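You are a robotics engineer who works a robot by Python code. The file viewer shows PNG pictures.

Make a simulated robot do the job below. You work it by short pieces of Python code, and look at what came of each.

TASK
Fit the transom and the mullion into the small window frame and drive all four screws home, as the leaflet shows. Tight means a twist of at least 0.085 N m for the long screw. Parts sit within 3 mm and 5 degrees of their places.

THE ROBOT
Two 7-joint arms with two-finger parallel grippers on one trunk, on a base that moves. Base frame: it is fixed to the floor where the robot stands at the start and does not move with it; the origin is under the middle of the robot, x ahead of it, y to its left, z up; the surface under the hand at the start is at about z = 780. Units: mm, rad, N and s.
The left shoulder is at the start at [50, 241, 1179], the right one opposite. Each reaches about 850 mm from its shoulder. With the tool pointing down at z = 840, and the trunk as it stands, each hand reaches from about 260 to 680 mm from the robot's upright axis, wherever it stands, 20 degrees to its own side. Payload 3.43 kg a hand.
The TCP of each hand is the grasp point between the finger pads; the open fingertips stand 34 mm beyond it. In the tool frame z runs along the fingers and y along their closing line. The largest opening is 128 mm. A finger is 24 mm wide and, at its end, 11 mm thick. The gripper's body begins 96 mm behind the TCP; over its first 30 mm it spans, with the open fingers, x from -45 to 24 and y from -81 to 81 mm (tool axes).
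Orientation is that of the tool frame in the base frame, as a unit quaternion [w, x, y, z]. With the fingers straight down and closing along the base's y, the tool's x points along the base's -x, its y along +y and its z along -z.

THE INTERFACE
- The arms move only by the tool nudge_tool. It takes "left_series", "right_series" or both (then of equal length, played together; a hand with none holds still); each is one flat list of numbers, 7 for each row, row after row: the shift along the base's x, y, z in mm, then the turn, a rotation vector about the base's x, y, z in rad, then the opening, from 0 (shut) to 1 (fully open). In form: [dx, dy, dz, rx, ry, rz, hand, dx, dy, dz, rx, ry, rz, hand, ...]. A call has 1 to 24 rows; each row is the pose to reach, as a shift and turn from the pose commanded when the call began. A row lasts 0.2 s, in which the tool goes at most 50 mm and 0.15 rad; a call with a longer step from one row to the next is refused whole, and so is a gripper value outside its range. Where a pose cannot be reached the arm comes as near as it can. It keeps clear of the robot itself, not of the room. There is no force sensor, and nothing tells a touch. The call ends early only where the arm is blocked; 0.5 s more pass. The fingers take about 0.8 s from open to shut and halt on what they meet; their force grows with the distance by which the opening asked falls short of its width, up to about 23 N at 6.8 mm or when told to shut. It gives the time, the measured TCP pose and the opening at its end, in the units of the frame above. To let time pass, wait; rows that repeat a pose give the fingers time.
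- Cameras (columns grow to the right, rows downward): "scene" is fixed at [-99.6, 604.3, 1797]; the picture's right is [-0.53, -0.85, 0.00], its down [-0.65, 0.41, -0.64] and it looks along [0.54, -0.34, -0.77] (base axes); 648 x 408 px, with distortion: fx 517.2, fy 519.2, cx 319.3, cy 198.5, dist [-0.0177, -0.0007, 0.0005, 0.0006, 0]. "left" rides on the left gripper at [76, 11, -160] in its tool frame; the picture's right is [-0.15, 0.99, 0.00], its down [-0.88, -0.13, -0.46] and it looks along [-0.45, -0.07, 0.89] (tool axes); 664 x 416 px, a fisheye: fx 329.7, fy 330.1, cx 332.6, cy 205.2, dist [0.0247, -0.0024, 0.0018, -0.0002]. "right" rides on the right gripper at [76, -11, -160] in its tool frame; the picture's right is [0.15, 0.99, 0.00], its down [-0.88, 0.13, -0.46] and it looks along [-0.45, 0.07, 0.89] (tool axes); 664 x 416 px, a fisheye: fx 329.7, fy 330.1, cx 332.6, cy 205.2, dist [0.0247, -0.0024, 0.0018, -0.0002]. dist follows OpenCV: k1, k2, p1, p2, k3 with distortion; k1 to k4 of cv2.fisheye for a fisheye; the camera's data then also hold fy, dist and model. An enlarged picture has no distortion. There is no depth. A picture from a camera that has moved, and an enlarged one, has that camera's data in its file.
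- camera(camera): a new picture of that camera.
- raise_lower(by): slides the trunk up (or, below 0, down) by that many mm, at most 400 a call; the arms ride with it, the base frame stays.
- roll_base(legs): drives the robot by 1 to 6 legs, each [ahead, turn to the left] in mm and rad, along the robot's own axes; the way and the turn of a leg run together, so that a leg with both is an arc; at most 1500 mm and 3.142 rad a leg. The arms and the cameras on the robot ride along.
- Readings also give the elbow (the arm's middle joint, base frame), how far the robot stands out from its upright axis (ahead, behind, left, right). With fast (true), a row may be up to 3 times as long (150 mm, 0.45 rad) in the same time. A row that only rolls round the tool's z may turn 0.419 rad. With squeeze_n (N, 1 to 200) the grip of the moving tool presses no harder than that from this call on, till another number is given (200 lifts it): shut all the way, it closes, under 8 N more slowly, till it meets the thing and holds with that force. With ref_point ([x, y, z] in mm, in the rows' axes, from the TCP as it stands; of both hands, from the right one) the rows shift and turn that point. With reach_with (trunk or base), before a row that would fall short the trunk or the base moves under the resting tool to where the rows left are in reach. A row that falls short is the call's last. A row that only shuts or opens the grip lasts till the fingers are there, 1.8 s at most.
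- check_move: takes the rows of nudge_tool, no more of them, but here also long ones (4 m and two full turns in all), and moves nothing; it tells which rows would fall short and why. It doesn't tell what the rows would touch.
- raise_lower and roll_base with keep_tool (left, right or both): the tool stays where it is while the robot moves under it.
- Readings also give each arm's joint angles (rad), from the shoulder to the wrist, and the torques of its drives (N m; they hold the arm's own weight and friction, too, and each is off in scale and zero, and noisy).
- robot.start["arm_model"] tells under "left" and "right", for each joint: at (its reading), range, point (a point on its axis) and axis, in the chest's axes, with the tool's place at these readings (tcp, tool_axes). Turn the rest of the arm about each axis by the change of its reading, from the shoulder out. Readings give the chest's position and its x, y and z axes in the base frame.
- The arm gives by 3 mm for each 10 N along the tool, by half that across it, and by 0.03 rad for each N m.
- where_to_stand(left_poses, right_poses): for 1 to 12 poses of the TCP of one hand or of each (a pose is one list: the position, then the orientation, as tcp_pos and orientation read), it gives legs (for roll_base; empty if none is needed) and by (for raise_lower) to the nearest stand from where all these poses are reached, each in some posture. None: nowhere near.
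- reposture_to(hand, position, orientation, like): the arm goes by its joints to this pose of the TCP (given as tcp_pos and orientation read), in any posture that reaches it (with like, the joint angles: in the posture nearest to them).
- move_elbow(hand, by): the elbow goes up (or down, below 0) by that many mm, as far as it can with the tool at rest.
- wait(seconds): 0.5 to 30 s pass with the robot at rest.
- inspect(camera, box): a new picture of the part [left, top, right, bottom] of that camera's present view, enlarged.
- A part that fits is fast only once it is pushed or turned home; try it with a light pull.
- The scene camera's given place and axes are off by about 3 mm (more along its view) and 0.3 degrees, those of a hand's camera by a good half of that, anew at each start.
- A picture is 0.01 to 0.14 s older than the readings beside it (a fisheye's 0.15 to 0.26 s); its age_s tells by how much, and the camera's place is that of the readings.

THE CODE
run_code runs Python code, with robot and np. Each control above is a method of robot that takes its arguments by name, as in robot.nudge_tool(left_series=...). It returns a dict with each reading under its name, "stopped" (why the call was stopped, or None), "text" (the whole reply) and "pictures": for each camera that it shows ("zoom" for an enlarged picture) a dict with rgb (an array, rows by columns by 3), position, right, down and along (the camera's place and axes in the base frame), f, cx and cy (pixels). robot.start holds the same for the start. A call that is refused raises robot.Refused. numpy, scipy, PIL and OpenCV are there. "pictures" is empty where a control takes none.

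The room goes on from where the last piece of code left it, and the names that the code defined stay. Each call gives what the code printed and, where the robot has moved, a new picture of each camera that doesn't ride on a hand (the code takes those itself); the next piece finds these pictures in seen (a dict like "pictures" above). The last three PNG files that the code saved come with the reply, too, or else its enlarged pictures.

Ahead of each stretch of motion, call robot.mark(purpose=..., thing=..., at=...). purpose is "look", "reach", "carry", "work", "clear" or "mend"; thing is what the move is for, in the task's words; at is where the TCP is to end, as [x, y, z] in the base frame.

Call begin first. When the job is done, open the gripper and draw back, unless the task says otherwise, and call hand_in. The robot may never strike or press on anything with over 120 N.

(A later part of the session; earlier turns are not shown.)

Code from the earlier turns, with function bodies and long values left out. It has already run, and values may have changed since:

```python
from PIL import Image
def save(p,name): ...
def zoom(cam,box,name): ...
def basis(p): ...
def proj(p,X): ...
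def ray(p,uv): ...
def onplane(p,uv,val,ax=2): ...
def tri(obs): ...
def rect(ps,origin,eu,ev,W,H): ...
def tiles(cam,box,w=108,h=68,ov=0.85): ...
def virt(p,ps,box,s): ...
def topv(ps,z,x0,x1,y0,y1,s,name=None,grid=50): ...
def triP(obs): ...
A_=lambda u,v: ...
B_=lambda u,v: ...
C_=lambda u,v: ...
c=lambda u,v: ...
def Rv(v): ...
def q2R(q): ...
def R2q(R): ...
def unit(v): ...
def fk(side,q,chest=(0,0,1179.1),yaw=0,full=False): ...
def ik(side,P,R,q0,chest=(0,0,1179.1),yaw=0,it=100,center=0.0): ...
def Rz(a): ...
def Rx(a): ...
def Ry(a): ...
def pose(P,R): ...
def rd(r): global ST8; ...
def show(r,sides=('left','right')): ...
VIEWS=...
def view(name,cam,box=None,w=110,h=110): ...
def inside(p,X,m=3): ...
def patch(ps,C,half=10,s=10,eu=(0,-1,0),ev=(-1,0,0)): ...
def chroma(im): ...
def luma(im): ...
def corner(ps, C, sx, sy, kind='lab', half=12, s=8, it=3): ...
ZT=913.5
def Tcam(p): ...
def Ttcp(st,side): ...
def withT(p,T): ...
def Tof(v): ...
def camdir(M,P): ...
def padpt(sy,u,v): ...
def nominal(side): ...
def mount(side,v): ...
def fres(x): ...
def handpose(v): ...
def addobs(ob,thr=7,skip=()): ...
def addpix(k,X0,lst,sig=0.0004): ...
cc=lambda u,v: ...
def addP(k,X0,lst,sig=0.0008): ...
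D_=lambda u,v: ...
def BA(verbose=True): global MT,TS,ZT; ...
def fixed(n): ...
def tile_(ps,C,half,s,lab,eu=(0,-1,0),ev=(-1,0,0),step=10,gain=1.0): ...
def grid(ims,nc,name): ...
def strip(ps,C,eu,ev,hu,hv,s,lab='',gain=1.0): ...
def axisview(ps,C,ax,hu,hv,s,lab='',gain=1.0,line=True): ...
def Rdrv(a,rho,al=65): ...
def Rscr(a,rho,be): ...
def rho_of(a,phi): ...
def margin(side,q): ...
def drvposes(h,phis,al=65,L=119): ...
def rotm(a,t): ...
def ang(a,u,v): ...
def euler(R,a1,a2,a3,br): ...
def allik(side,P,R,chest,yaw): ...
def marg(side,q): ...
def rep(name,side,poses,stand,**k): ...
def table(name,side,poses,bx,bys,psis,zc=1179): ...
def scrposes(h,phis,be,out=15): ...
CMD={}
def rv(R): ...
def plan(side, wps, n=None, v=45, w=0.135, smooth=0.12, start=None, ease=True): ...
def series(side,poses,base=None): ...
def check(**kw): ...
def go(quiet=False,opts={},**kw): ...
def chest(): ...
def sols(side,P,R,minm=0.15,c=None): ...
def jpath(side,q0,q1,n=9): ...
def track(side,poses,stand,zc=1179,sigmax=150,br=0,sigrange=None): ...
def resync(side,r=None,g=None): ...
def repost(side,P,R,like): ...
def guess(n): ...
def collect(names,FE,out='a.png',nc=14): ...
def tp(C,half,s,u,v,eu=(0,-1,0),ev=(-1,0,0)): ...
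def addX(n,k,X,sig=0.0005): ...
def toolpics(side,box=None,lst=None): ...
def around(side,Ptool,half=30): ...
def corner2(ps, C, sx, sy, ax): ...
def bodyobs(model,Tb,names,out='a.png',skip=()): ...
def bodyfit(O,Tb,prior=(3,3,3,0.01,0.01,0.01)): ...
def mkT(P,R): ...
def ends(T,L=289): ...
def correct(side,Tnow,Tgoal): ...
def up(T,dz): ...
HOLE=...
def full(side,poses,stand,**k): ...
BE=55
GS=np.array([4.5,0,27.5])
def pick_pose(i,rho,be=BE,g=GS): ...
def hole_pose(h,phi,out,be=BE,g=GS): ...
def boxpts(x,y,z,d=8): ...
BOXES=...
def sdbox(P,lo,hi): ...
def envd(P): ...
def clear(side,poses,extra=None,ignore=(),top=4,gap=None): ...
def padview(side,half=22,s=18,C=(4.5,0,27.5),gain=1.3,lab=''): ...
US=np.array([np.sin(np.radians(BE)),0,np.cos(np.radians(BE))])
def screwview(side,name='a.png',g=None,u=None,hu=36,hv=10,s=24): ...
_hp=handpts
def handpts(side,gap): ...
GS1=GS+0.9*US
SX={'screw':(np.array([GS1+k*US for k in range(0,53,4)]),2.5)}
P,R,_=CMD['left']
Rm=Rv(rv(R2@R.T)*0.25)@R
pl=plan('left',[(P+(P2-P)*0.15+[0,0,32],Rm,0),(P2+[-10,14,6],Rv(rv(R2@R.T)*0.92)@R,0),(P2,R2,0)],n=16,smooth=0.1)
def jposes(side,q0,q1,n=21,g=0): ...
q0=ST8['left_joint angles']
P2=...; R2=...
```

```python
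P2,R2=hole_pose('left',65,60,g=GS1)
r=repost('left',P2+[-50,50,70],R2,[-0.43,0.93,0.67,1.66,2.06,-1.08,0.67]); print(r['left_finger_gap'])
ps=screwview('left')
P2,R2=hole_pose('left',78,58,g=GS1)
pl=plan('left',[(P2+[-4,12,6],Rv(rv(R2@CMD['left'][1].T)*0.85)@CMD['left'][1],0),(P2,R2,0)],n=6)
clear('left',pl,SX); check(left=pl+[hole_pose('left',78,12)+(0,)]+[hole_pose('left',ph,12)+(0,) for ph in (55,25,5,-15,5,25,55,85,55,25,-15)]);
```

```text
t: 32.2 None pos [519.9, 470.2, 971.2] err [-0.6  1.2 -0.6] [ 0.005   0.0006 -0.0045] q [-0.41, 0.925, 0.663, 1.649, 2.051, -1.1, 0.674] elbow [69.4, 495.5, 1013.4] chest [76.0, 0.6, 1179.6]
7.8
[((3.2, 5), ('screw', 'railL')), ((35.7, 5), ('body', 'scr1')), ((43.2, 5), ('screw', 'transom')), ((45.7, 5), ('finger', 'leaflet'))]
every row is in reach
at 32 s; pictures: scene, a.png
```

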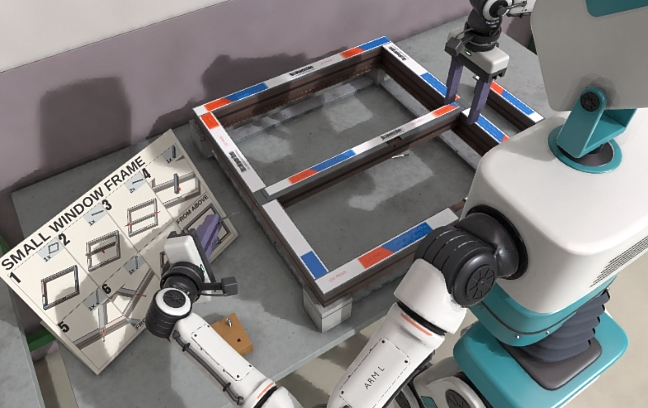

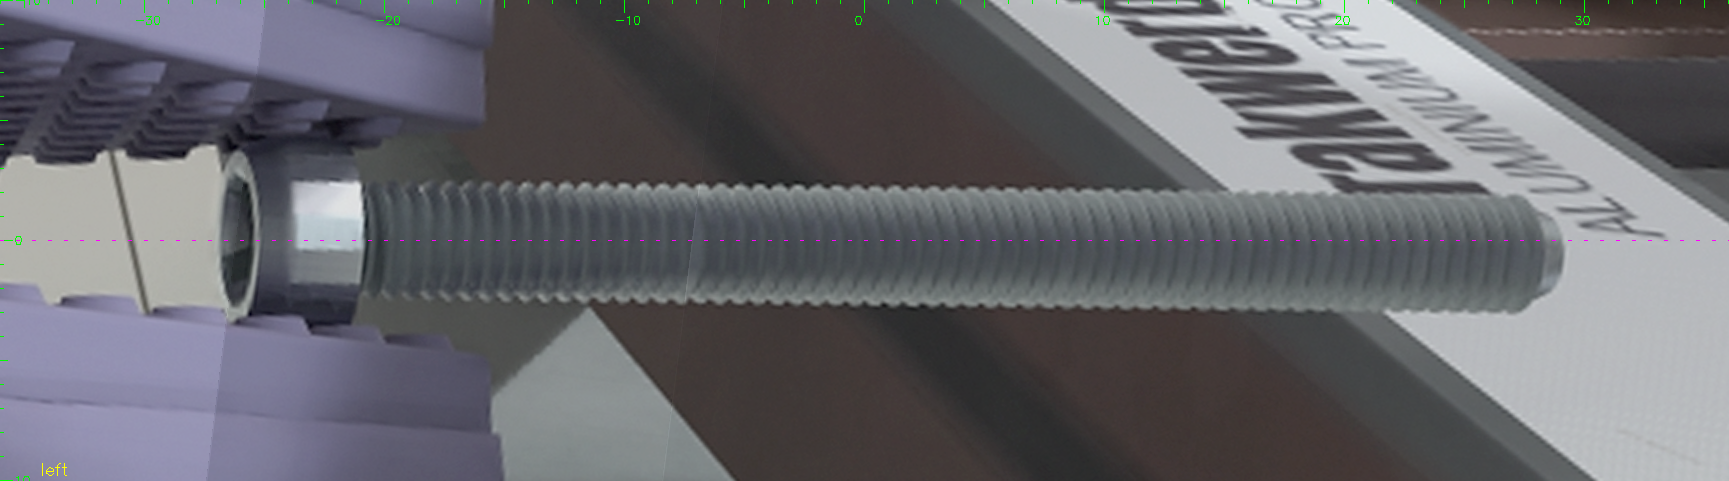

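```python
r=go(left=pl)
def shot(name,cam,X,half=None):
    p=robot.camera(camera=cam)['pictures'][cam]; VIEWS[name]=dict(cam=cam,p=p,ps=[p],st=dict(ST8)); guess(name); pc=withT(p,VIEWS[name]['T'])
    for x in np.atleast_2d(X):
        u,v=proj(pc,x)
        if cam=='scene': hw,hh,W,H=half or 45,int((half or 45)*0.63),648,408
        else: hw=hh=half or 40; W,H=664,416
        u=min(max(u,hw),W-hw); v=min(max(v,hh),H-hh)
        VIEWS[name]['ps'].append(robot.inspect(camera=cam,box=[int(u-hw),int(v-hh),int(u+hw),int(v+hh)])['pictures']['zoom'])
    return fixed(name)
Ph,a=HOLE['left']
psl=shot('L10','left',[Ph-45*a,Ph-10*a]); pss=shot('S10','scene',Ph-20*a)
i1,e1=axisview(psl,Ph-25*a,a,38,9,22,'L',1.5); i2,e2=axisview(pss,Ph-25*a,a,38,9,22,'S',1.5); grid([i1,i2],1,'a.png'); print(e1,e2)
save(VIEWS['L10']['p'],'l.png')
```

```text
left t 34.3 pos [567.7, 418.9, 898.0] err [-1.4  1.9  0.5] [0.0002 0.0059 0.0043] gap 7.8 q [-0.182, 0.668, 0.408, 1.529, 2.011, -0.983, 0.298] tq [3.95, 7.38, 5.87, 5.83, 0.8, 0.12, -0.15] elbow [99.5, 439.8, 940.0] chest [75.9, 0.6, 1179.6]
[-0.1405 -0.0002 -0.9901] [-0.7938 -0.001  -0.6082]
at 34 s; pictures: scene, a.png, l.png
```

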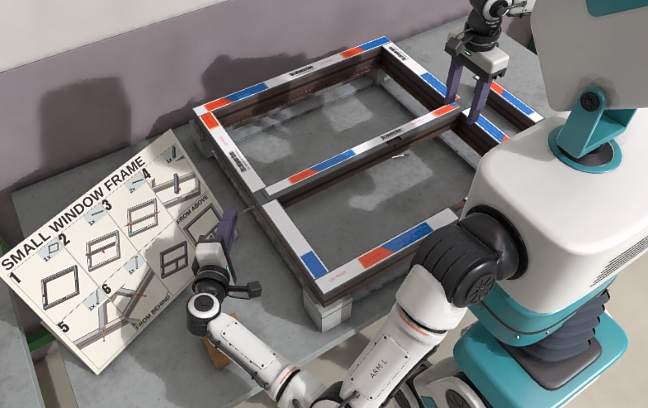

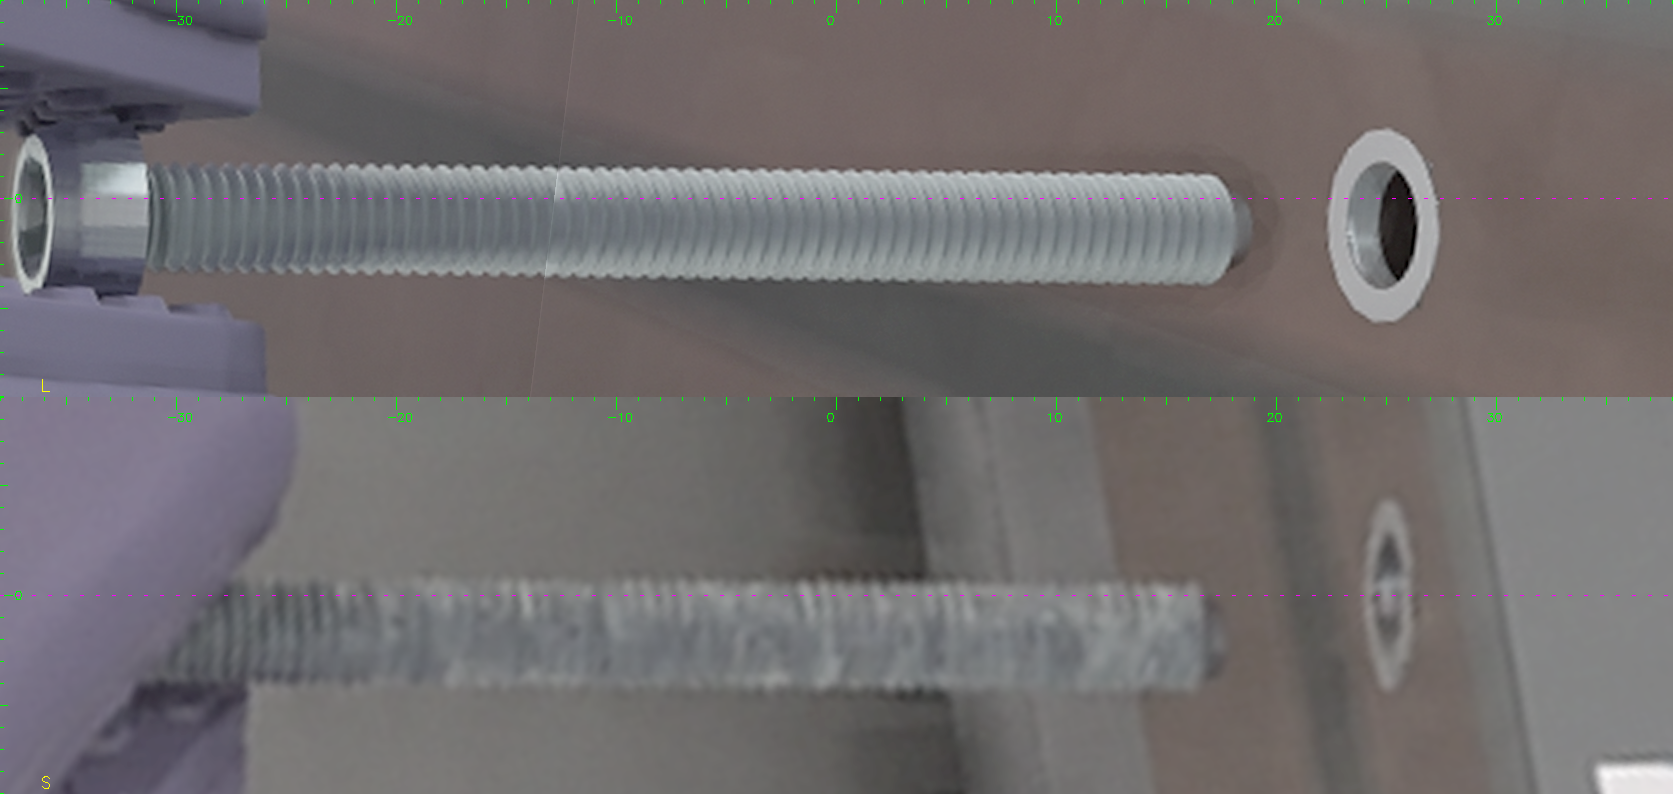

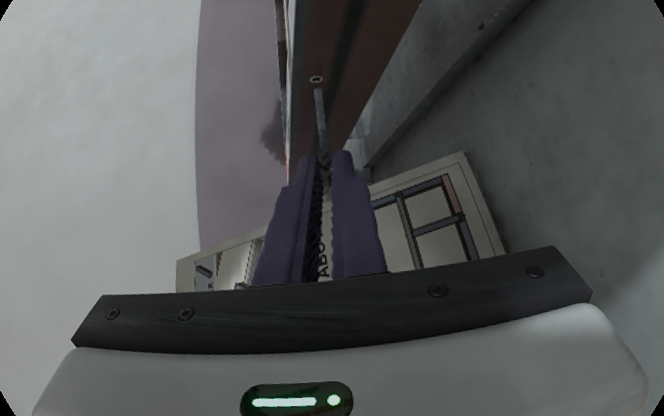

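```python
def lat(e1,o1,e2,o2,a): return np.linalg.solve(np.array([e1,e2,a]),[o1,o2,0])
def about(side,Pc,w,shift):
    P,R,g=CMD[side]; Q=Rv(w); return (Pc+Q@(P-Pc)+shift,Q@R,g)
off=lat(e1,0.2,e2,1.9,a); sl=lat(e1,0.012,e2,0.006,a); w=np.cross(unit(a+sl),a); print(off,sl,w)
tgt=about('left',Ph-7.7*a+off,w,-off+5.5*a)
r=go(left=plan('left',[tgt],n=2))
def look2(h,side,name,c=25,hu=38,out='a.png',s=22,hv=9,gain=1.5):
    Ph,a=HOLE[h]; psl=shot(side[0].upper()+name,side,[Ph-45*a,Ph-10*a] if c>15 else [Ph-c*a]); pss=shot('S'+name,'scene',Ph-c*a)
    i1,e1=axisview(psl,Ph-c*a,a,hu,hv,s,side,gain); i2,e2=axisview(pss,Ph-c*a,a,hu,hv,s,'S',gain); grid([i1,i2],1,out); return e1,e2
e1,e2=look2('left','left','11')
```

```text
[-2.512  -0.003   0.1544] [ 0.0019  0.     -0.0124] [-0.0124 -0.     -0.0019]
left t 35.2 pos [570.7, 411.9, 896.3] err [-1.1  0.3 -0.2] [ 0.      0.0065 -0.0045] gap 7.8 q [-0.166, 0.658, 0.393, 1.518, 2.012, -0.986, 0.295] tq [4.15, 8.01, 5.66, 6.39, 0.74, 0.16, -0.07] elbow [104.9, 439.6, 941.6] chest [75.9, 0.6, 1179.6]
at 35 s; pictures: scene, a.png
```

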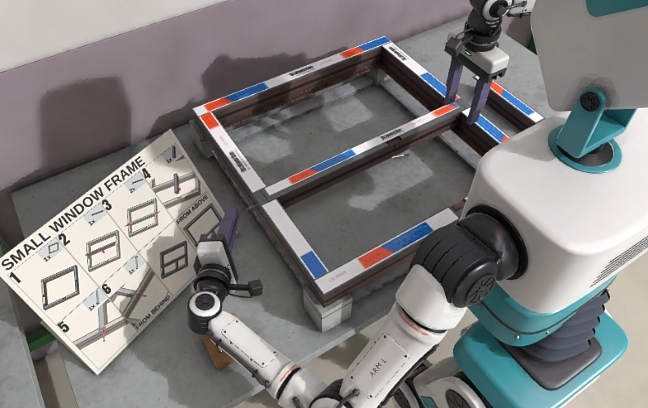

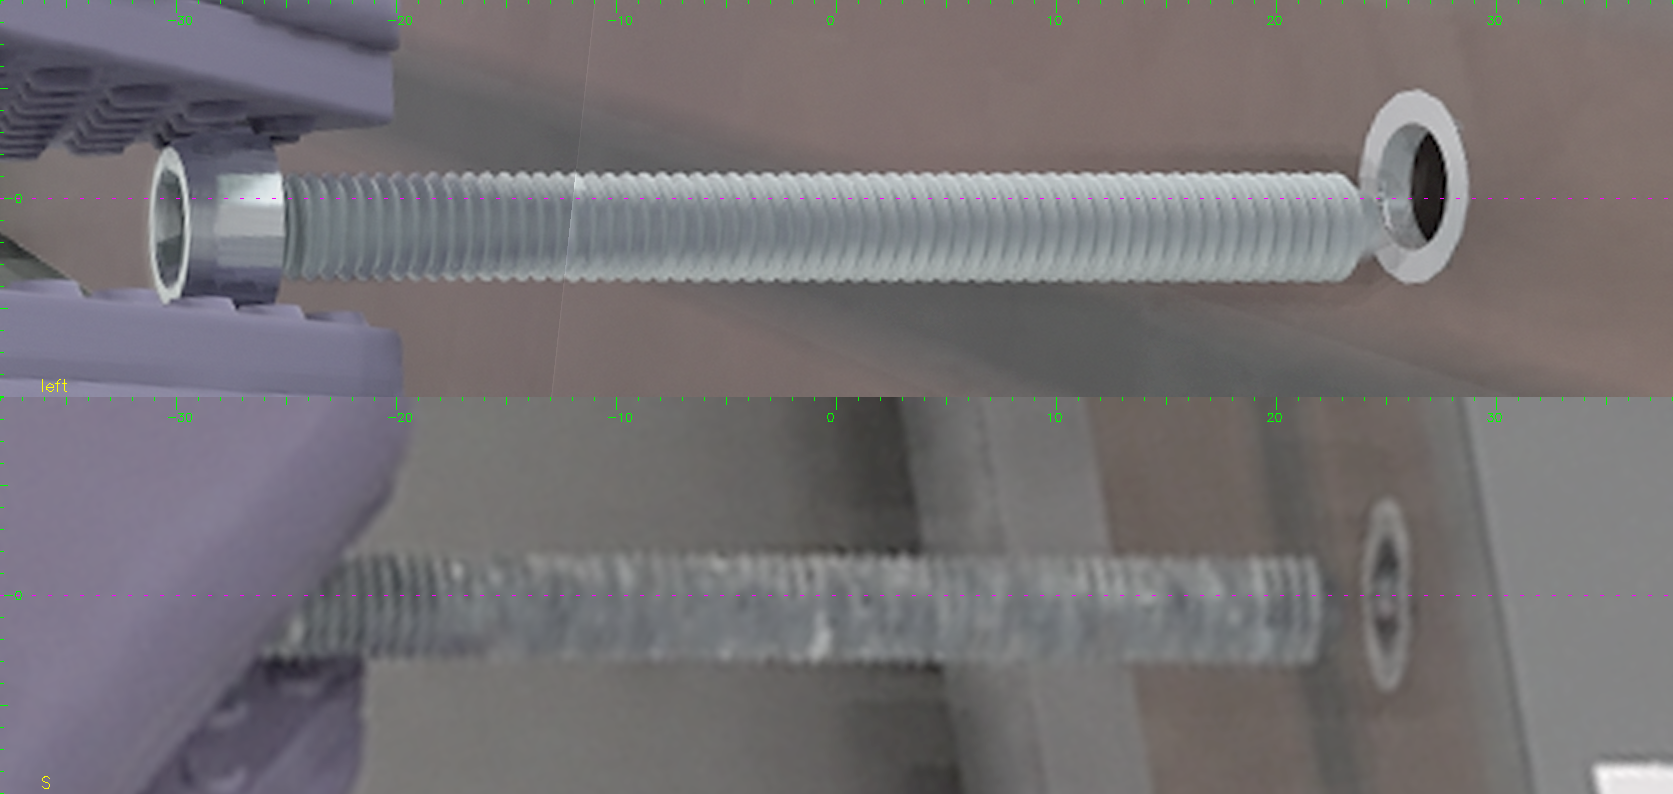

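```python
off=lat(e1,1.85,e2,0.7,a); print(off)
P,R,g=CMD['left']; r=go(left=[(P-off+0.8*a,R,0)])
e1,e2=look2('left','left','12',c=8,hu=16,s=40,hv=6)
```

```text
[ 0.6128  0.0007 -1.9505]
left t 35.6 pos [570.1, 411.7, 898.7] err [-1.   0.9  0.2] [ 0.0025  0.0045 -0.0054] gap 7.8 q [-0.169, 0.66, 0.396, 1.531, 2.011, -0.983, 0.302] tq [4.01, 7.91, 5.47, 5.89, 0.77, 0.08, -0.12] elbow [104.0, 437.7, 941.8] chest [75.9, 0.6, 1179.6]
at 36 s; pictures: scene, a.png
```

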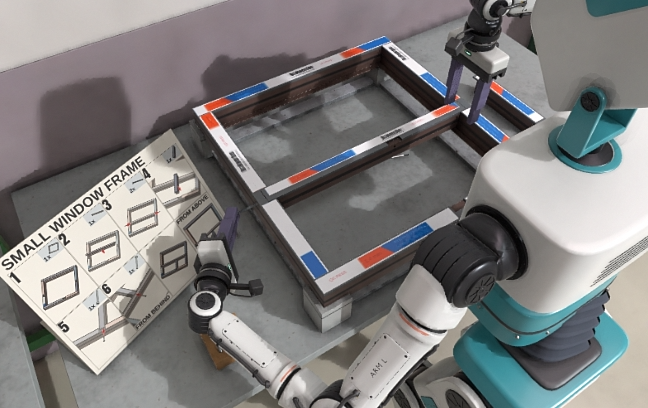

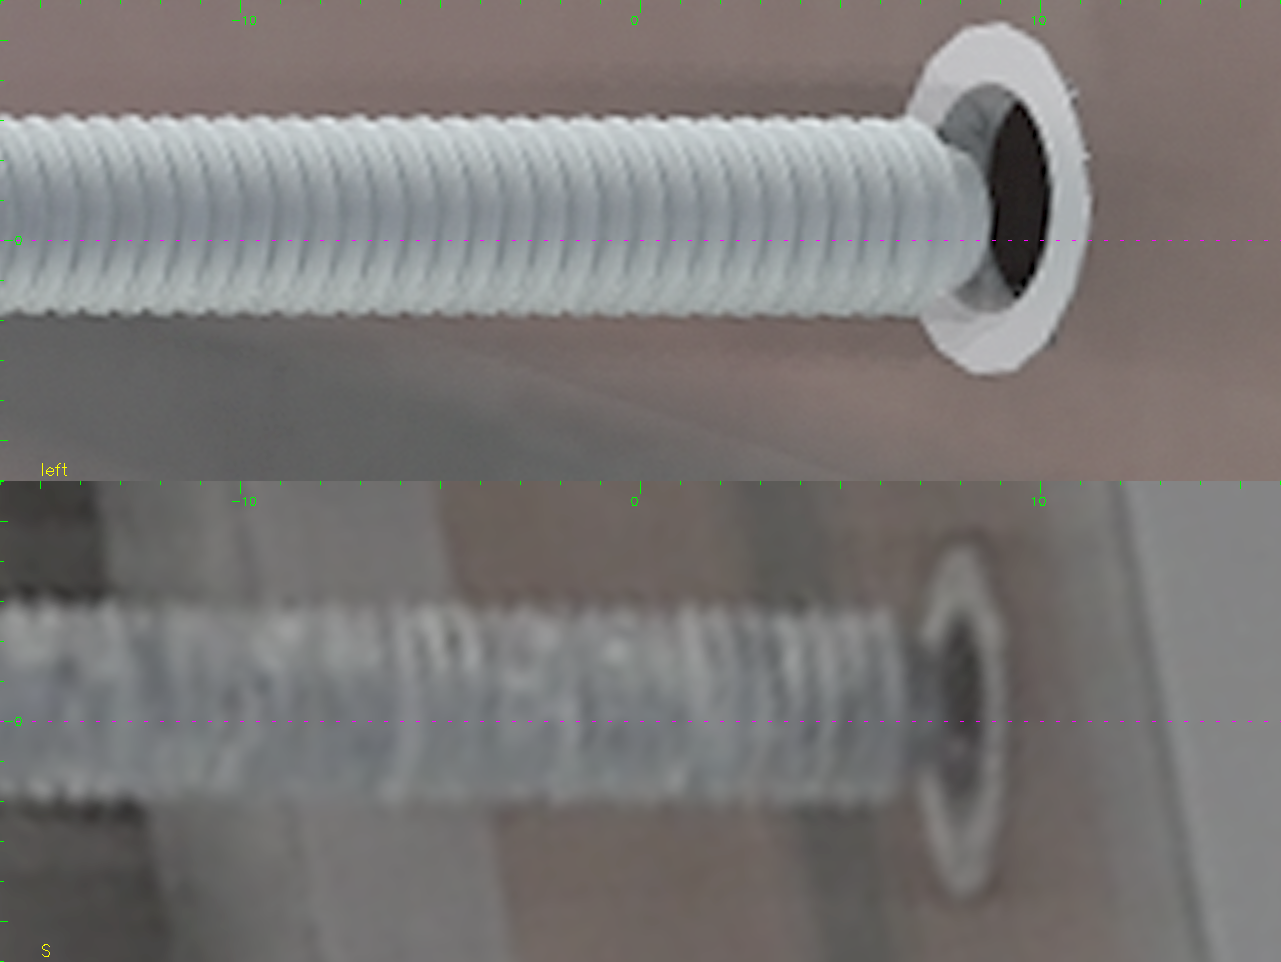

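```python
P,R,g=CMD['left']; P=P+[-0.7,0,0.4]
r=go(left=[(P,R,0),(P+2*a,R,0),(P+5*a,R,0),(P+10*a,R,0)])
e1,e2=look2('left','left','13',c=20,hu=30,s=26)
```

```text
left t 36.8 pos [570.7, 410.0, 899.3] err [0.2 9.2 0.4] [0.0012 0.0046 0.0125] gap 7.9 q [-0.187, 0.651, 0.398, 1.564, 1.995, -0.951, 0.321] tq [4.78, 5.91, 0.23, 9.79, 1.34, -3.01, -0.1] elbow [96.3, 436.5, 939.0] chest [74.2, 1.5, 1178.9]
at 37 s; pictures: scene, a.png
```

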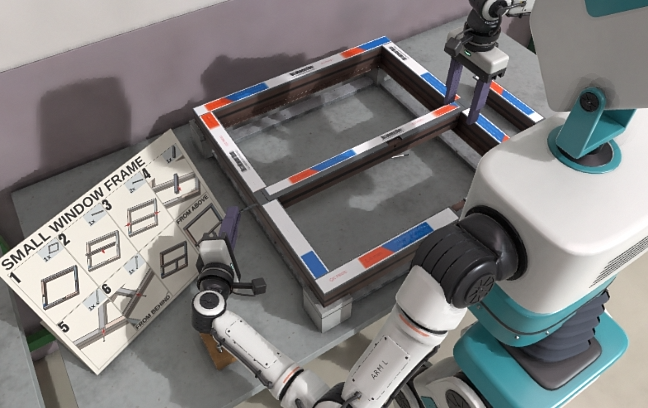

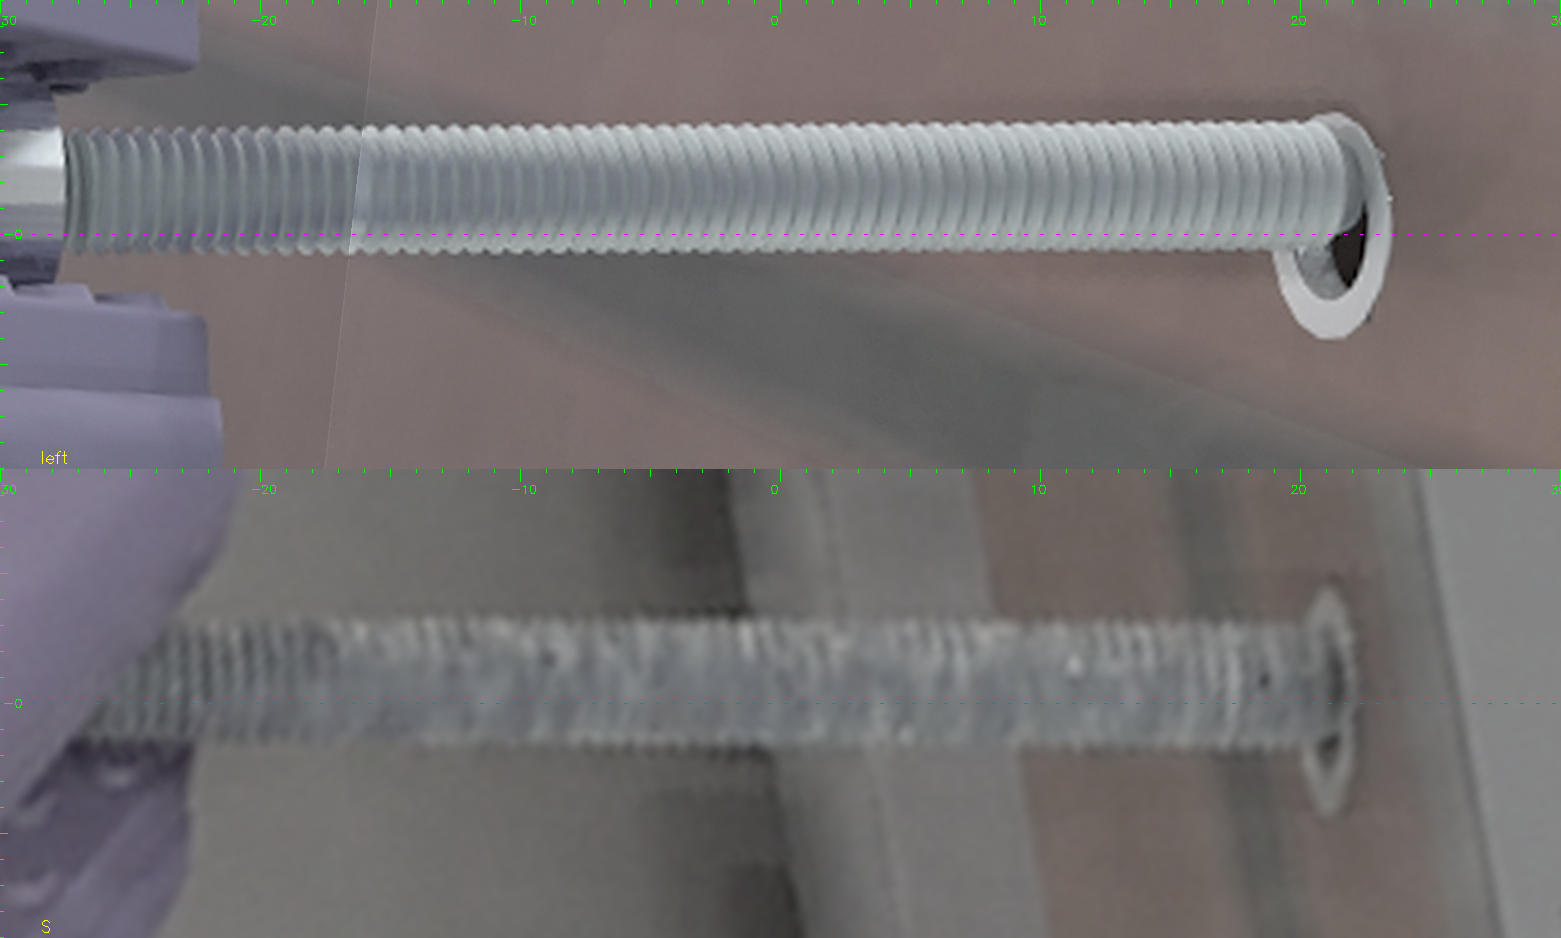

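```python
robot.mark(purpose='mend',thing='long screw',at=[570,405,897])
P,R,g=CMD['left']; P=P-6.3*a
r=go(left=[(P,R,0),(P+[0.2,0,-1.0],R,0),(P+[0.4,0,-2.0],R,0),(P+[0.4,0,-2.6],R,0)])
e1,e2=look2('left','left','14',c=8,hu=16,s=40,hv=6)
```

```text
left t 37.8 pos [570.7, 406.2, 896.8] err [-0.1 -0.9  0.5] [-0.0012  0.0027 -0.0044] gap 7.8 q [-0.171, 0.651, 0.391, 1.538, 2.004, -0.976, 0.302] tq [4.57, 7.95, 5.19, 6.23, 0.69, 0.19, -0.09] elbow [101.2, 432.5, 940.2] chest [75.6, -1.2, 1179.1]
at 38 s; pictures: scene, a.png
```

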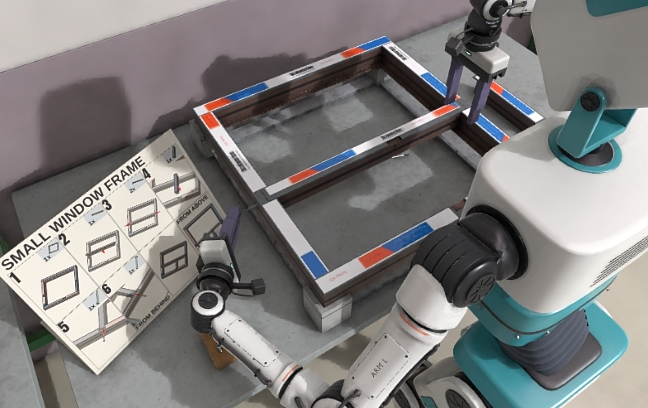

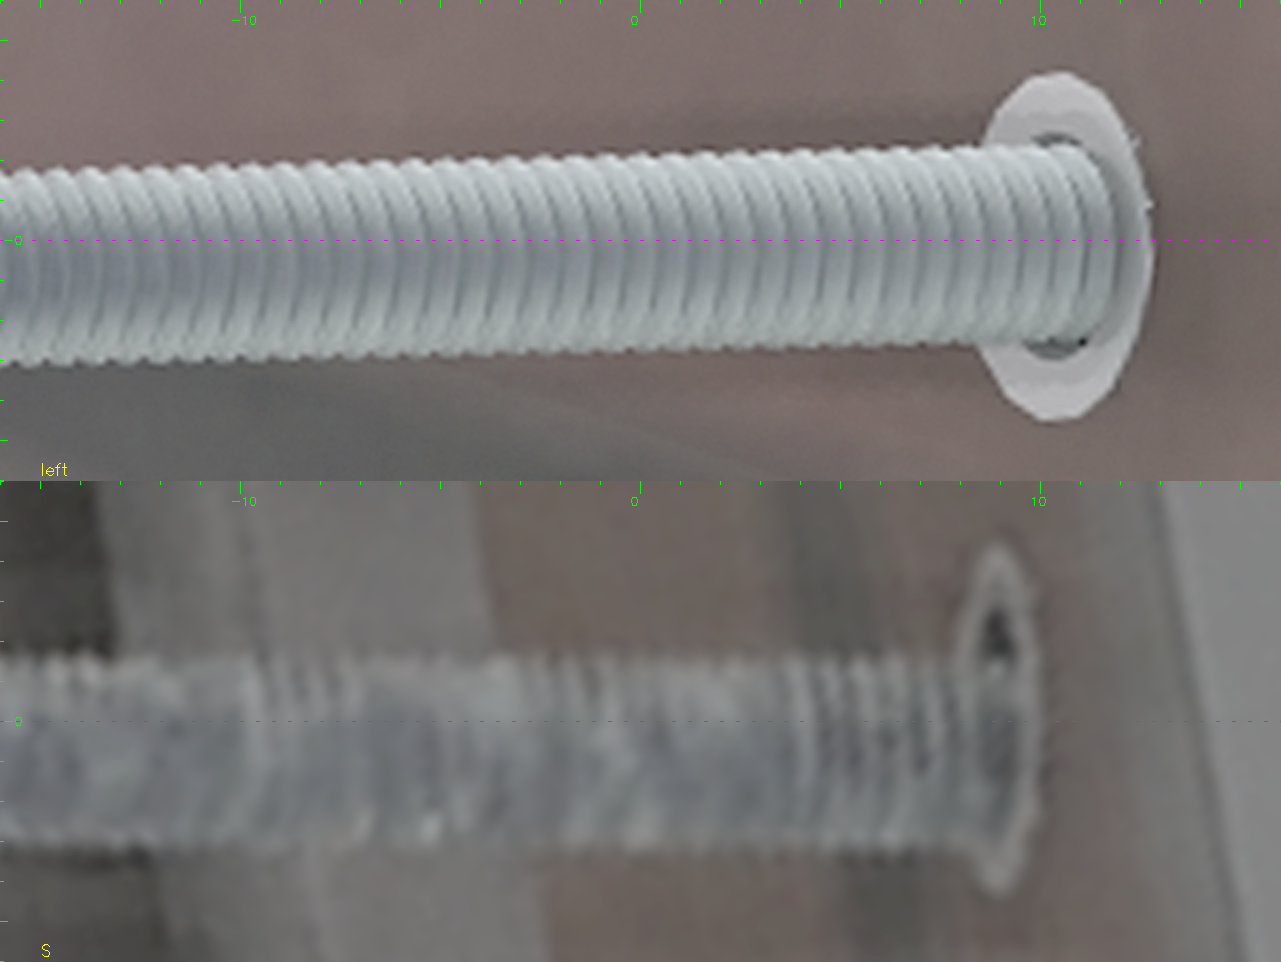

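```python
robot.mark(purpose='carry',thing='long screw',at=[571,370,897])
HOLE['left'][0][1]-=0.9; Ph,a=HOLE['left']
P,R,g=CMD['left']; P=P+[0.8,0,0.5]
r=go(left=[(P+k*a,R,0) for k in (1,4,9,16,23,30)])
e1,e2=look2('left','left','15',c=12,hu=20,s=36,hv=8)
```

```text
left t 39.5 pos [570.9, 377.7, 895.6] err [-0.8  0.6 -1.2] [-0.0025  0.0052 -0.0043] gap 7.8 q [-0.197, 0.621, 0.356, 1.632, 1.955, -0.906, 0.351] tq [3.7, 6.58, 5.59, 6.59, 0.69, 0.38, -0.09] elbow [94.8, 426.3, 932.9] chest [75.6, -1.0, 1179.1]
at 39 s; pictures: scene, a.png
```

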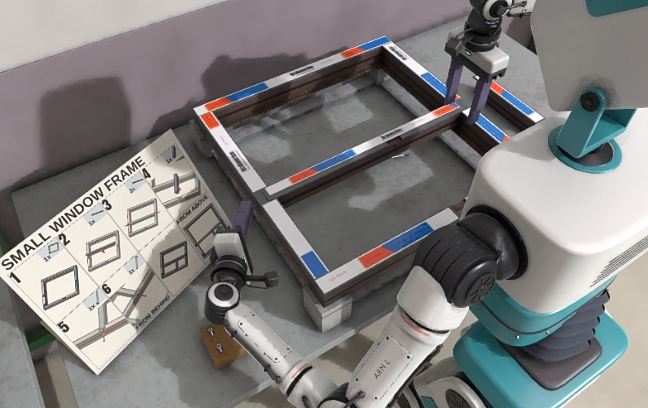

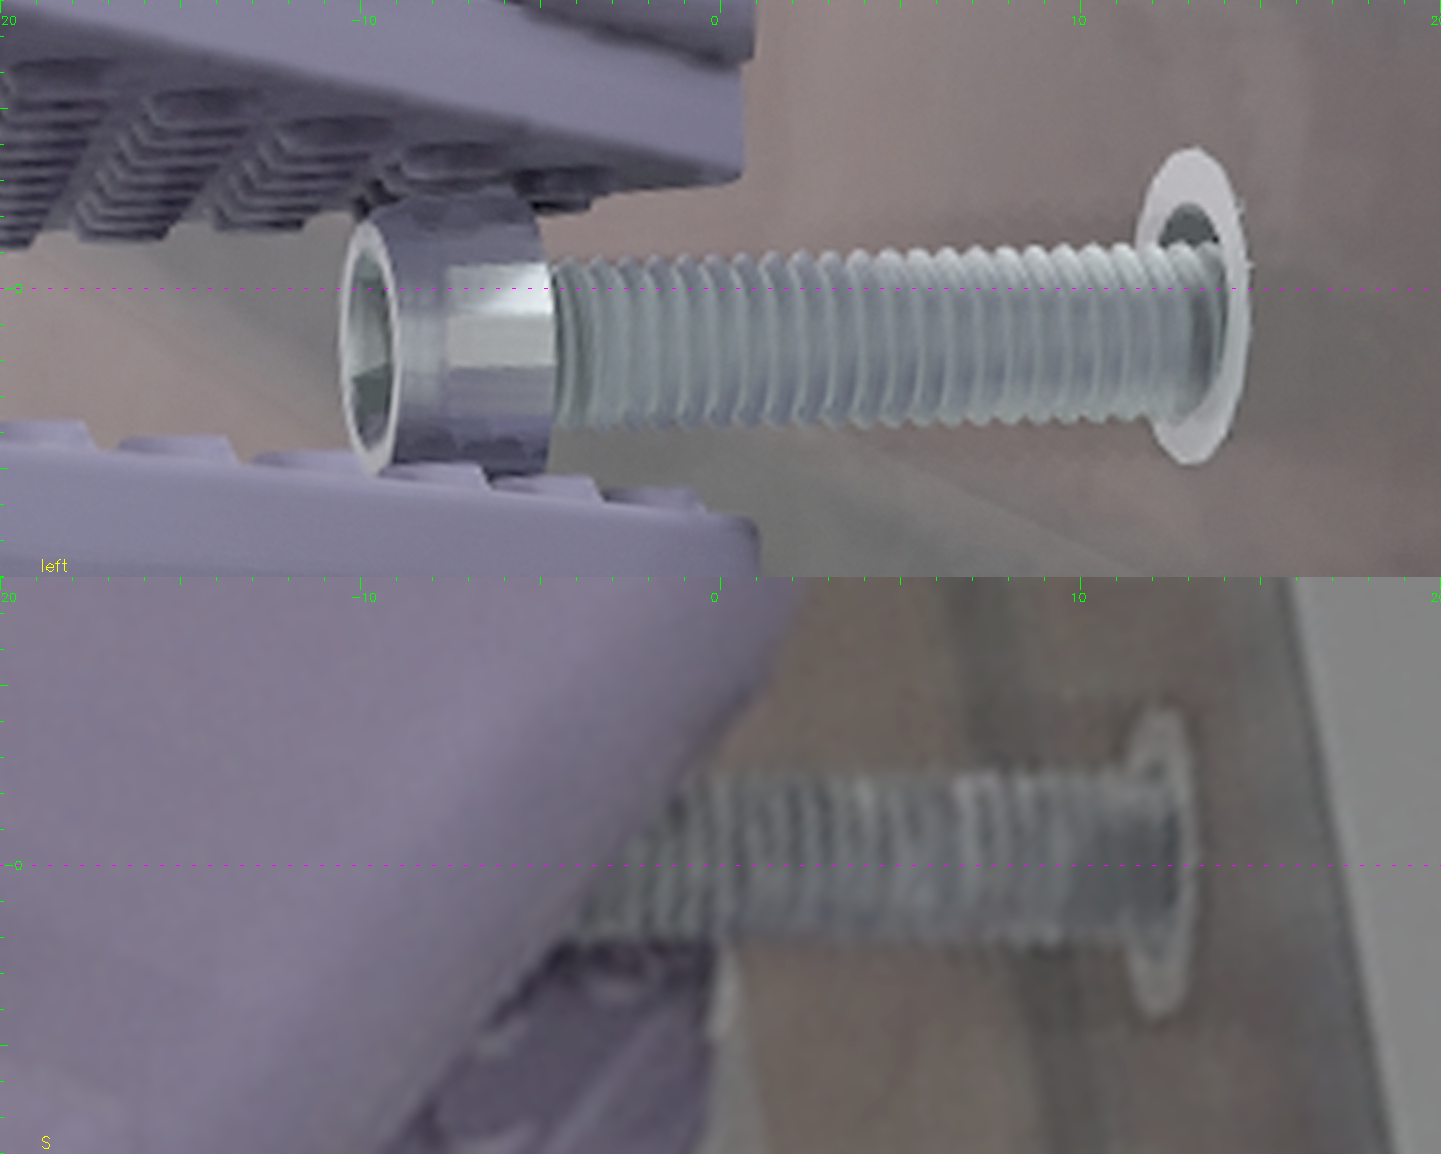

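```python
P,R,g=CMD['left']; P=P+[-0.3,0,1.0]
r=go(left=[(P+k*a,R,0) for k in (3,7,10)])
e1,e2=look2('left','left','16',c=8,hu=16,s=40,hv=8)
```

```text
left t 40.4 pos [569.6, 367.8, 897.6] err [-1.8  0.7 -0.2] [ 0.0012  0.0021 -0.0002] gap 7.8 q [-0.209, 0.613, 0.347, 1.665, 1.937, -0.881, 0.368] tq [3.96, 5.97, 4.5, 6.42, 0.83, -0.41, -0.15] elbow [91.7, 424.1, 933.2] chest [75.5, -0.8, 1179.1]
at 40 s; pictures: scene, a.png
```

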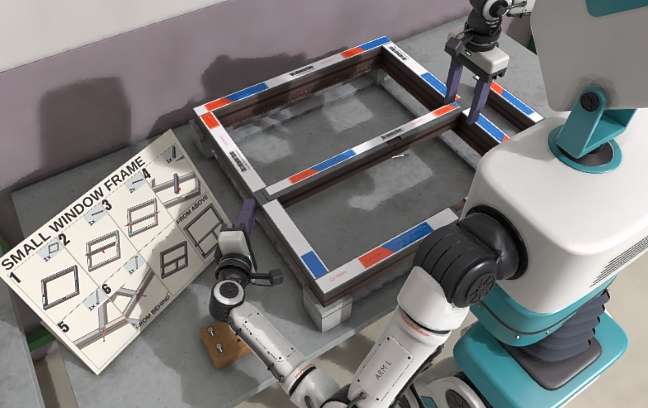

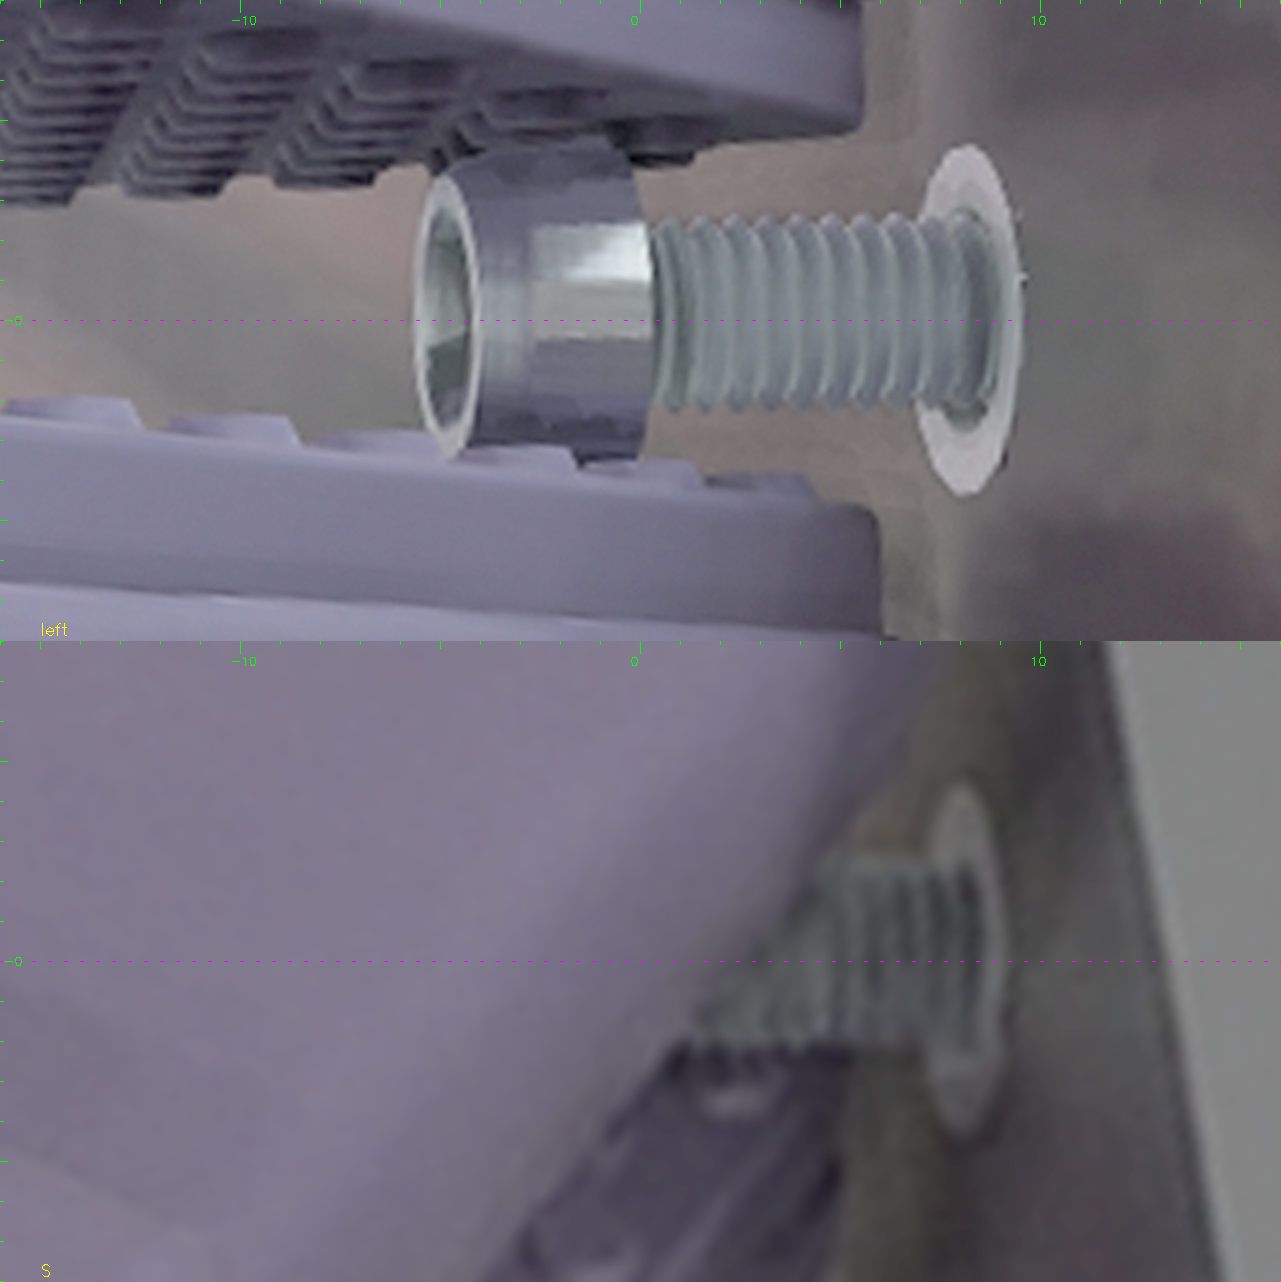

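```python
P,R,g=CMD['left']; GS1=GS+1.1*US; Pc=P+R@GS1; print(Pc,rv(R@Rscr(a,rho_of(a,78),BE).T))
def arc(Pax,a,G,be,ph0,ph1,g,adv=0.0,step=7.7,Rf=Rscr):
    n=int(np.ceil(abs(ph1-ph0)/step)); out=[]
    for k in range(1,n+1):
        R=Rf(a,rho_of(a,ph0+(ph1-ph0)*k/n),be); out.append((Pax+a*adv*k/n-R@G,R,g))
    return out
Pax=Pc+[-0.6,0.6,0]
pl=arc(Pax,a,GS1,BE,78,-14,0); clear('left',pl,top=3); check(left=pl)
robot.mark(purpose='work',thing='long screw',at=[float(v) for v in pl[-1][0]])
r=go(left=pl)
e1,e2=look2('left','left','17',c=8,hu=16,s=40,hv=8)
guess('S17'); Image.fromarray(tile_(shot('S17b','scene',[589,312,ZT]),[589,312,ZT],30,10,'S left',gain=1.3)).save('b.png')
```

```text
[590.887  346.4917 893.8752] [-0.0124 -0.     -0.0019]
[((-0.7, 0), ('finger', 'railL')), ((17.3, 11), ('body', 'leaflet')), ((39.3, 0), ('finger', 'transom'))]
every row is in reach
left t 43.4 pos [595.2, 369.2, 912.9] err [ 0.1  1.5 -0.3] [-0.0021  0.0055 -0.0054] gap 7.9 q [1.11, 0.705, -0.661, 0.716, 1.501, -1.958, 1.611] tq [12.96, 3.11, 4.97, 4.18, 0.48, 0.66, -0.15] elbow [351.6, 430.6, 1085.5] chest [75.2, -1.0, 1179.1]
at 43 s; pictures: scene, a.png, b.png
```

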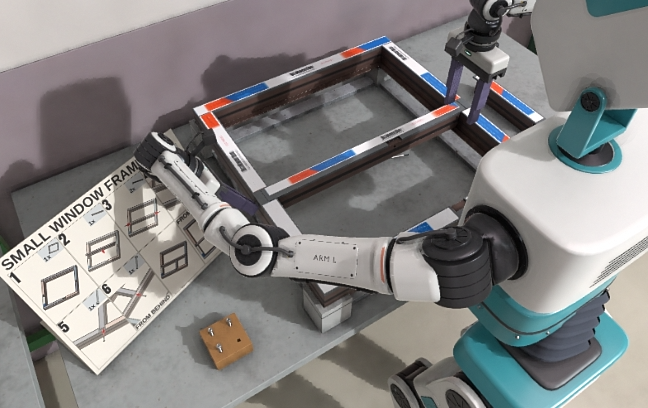

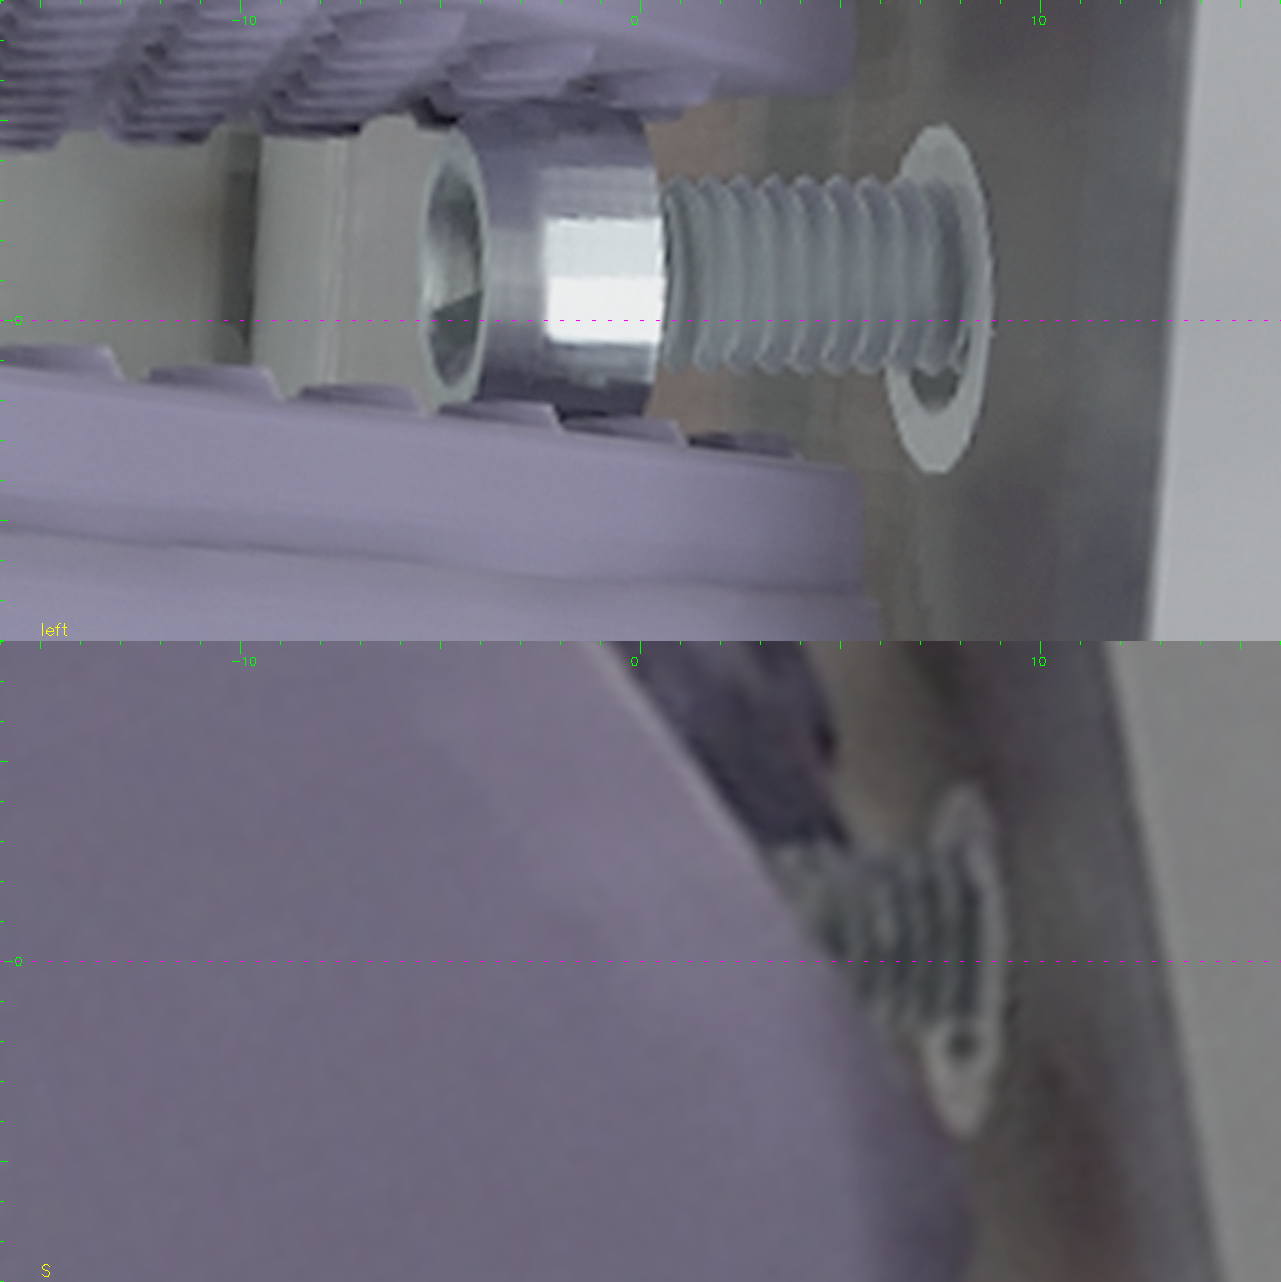

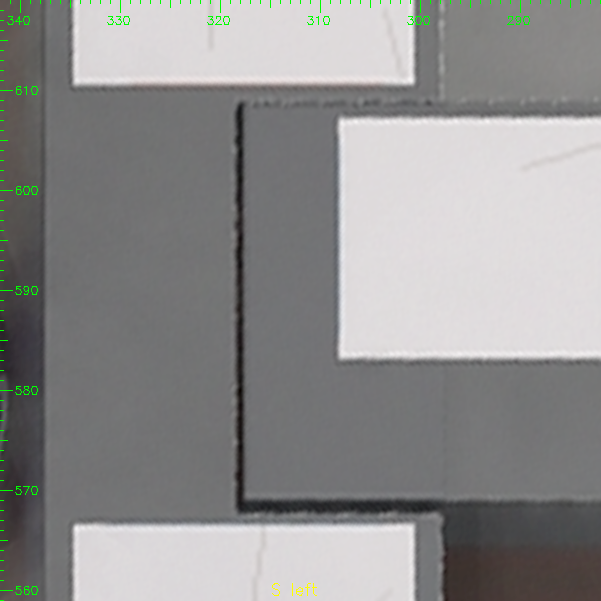

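```python
Pax=Pax+[-0.7,-1.0,0]
R=CMD['left'][1]; pl=[(Pax-R@GS1,R,0)]+arc(Pax,a,GS1,BE,-14,86,0,adv=0.3)
r=go(left=pl)
e1,e2=look2('left','left','18',c=8,hu=16,s=40,hv=8)
Image.fromarray(tile_(shot('S18b','scene',[589,312,ZT]),[589,312,ZT],30,10,'S left',gain=1.3)).save('b.png')
```

```text
left t 46.6 pos [570.4, 365.6, 895.5] err [ 0.7 -0.7  0.2] [-0.0028  0.0004  0.0061] gap 7.9 q [-0.199, 0.534, 0.363, 1.609, 2.047, -0.901, 0.117] tq [4.2, 6.62, 4.55, 7.4, 0.83, 0.31, -0.09] elbow [92.8, 403.6, 920.2] chest [75.5, -0.8, 1179.2]
at 47 s; pictures: scene, a.png, b.png
```

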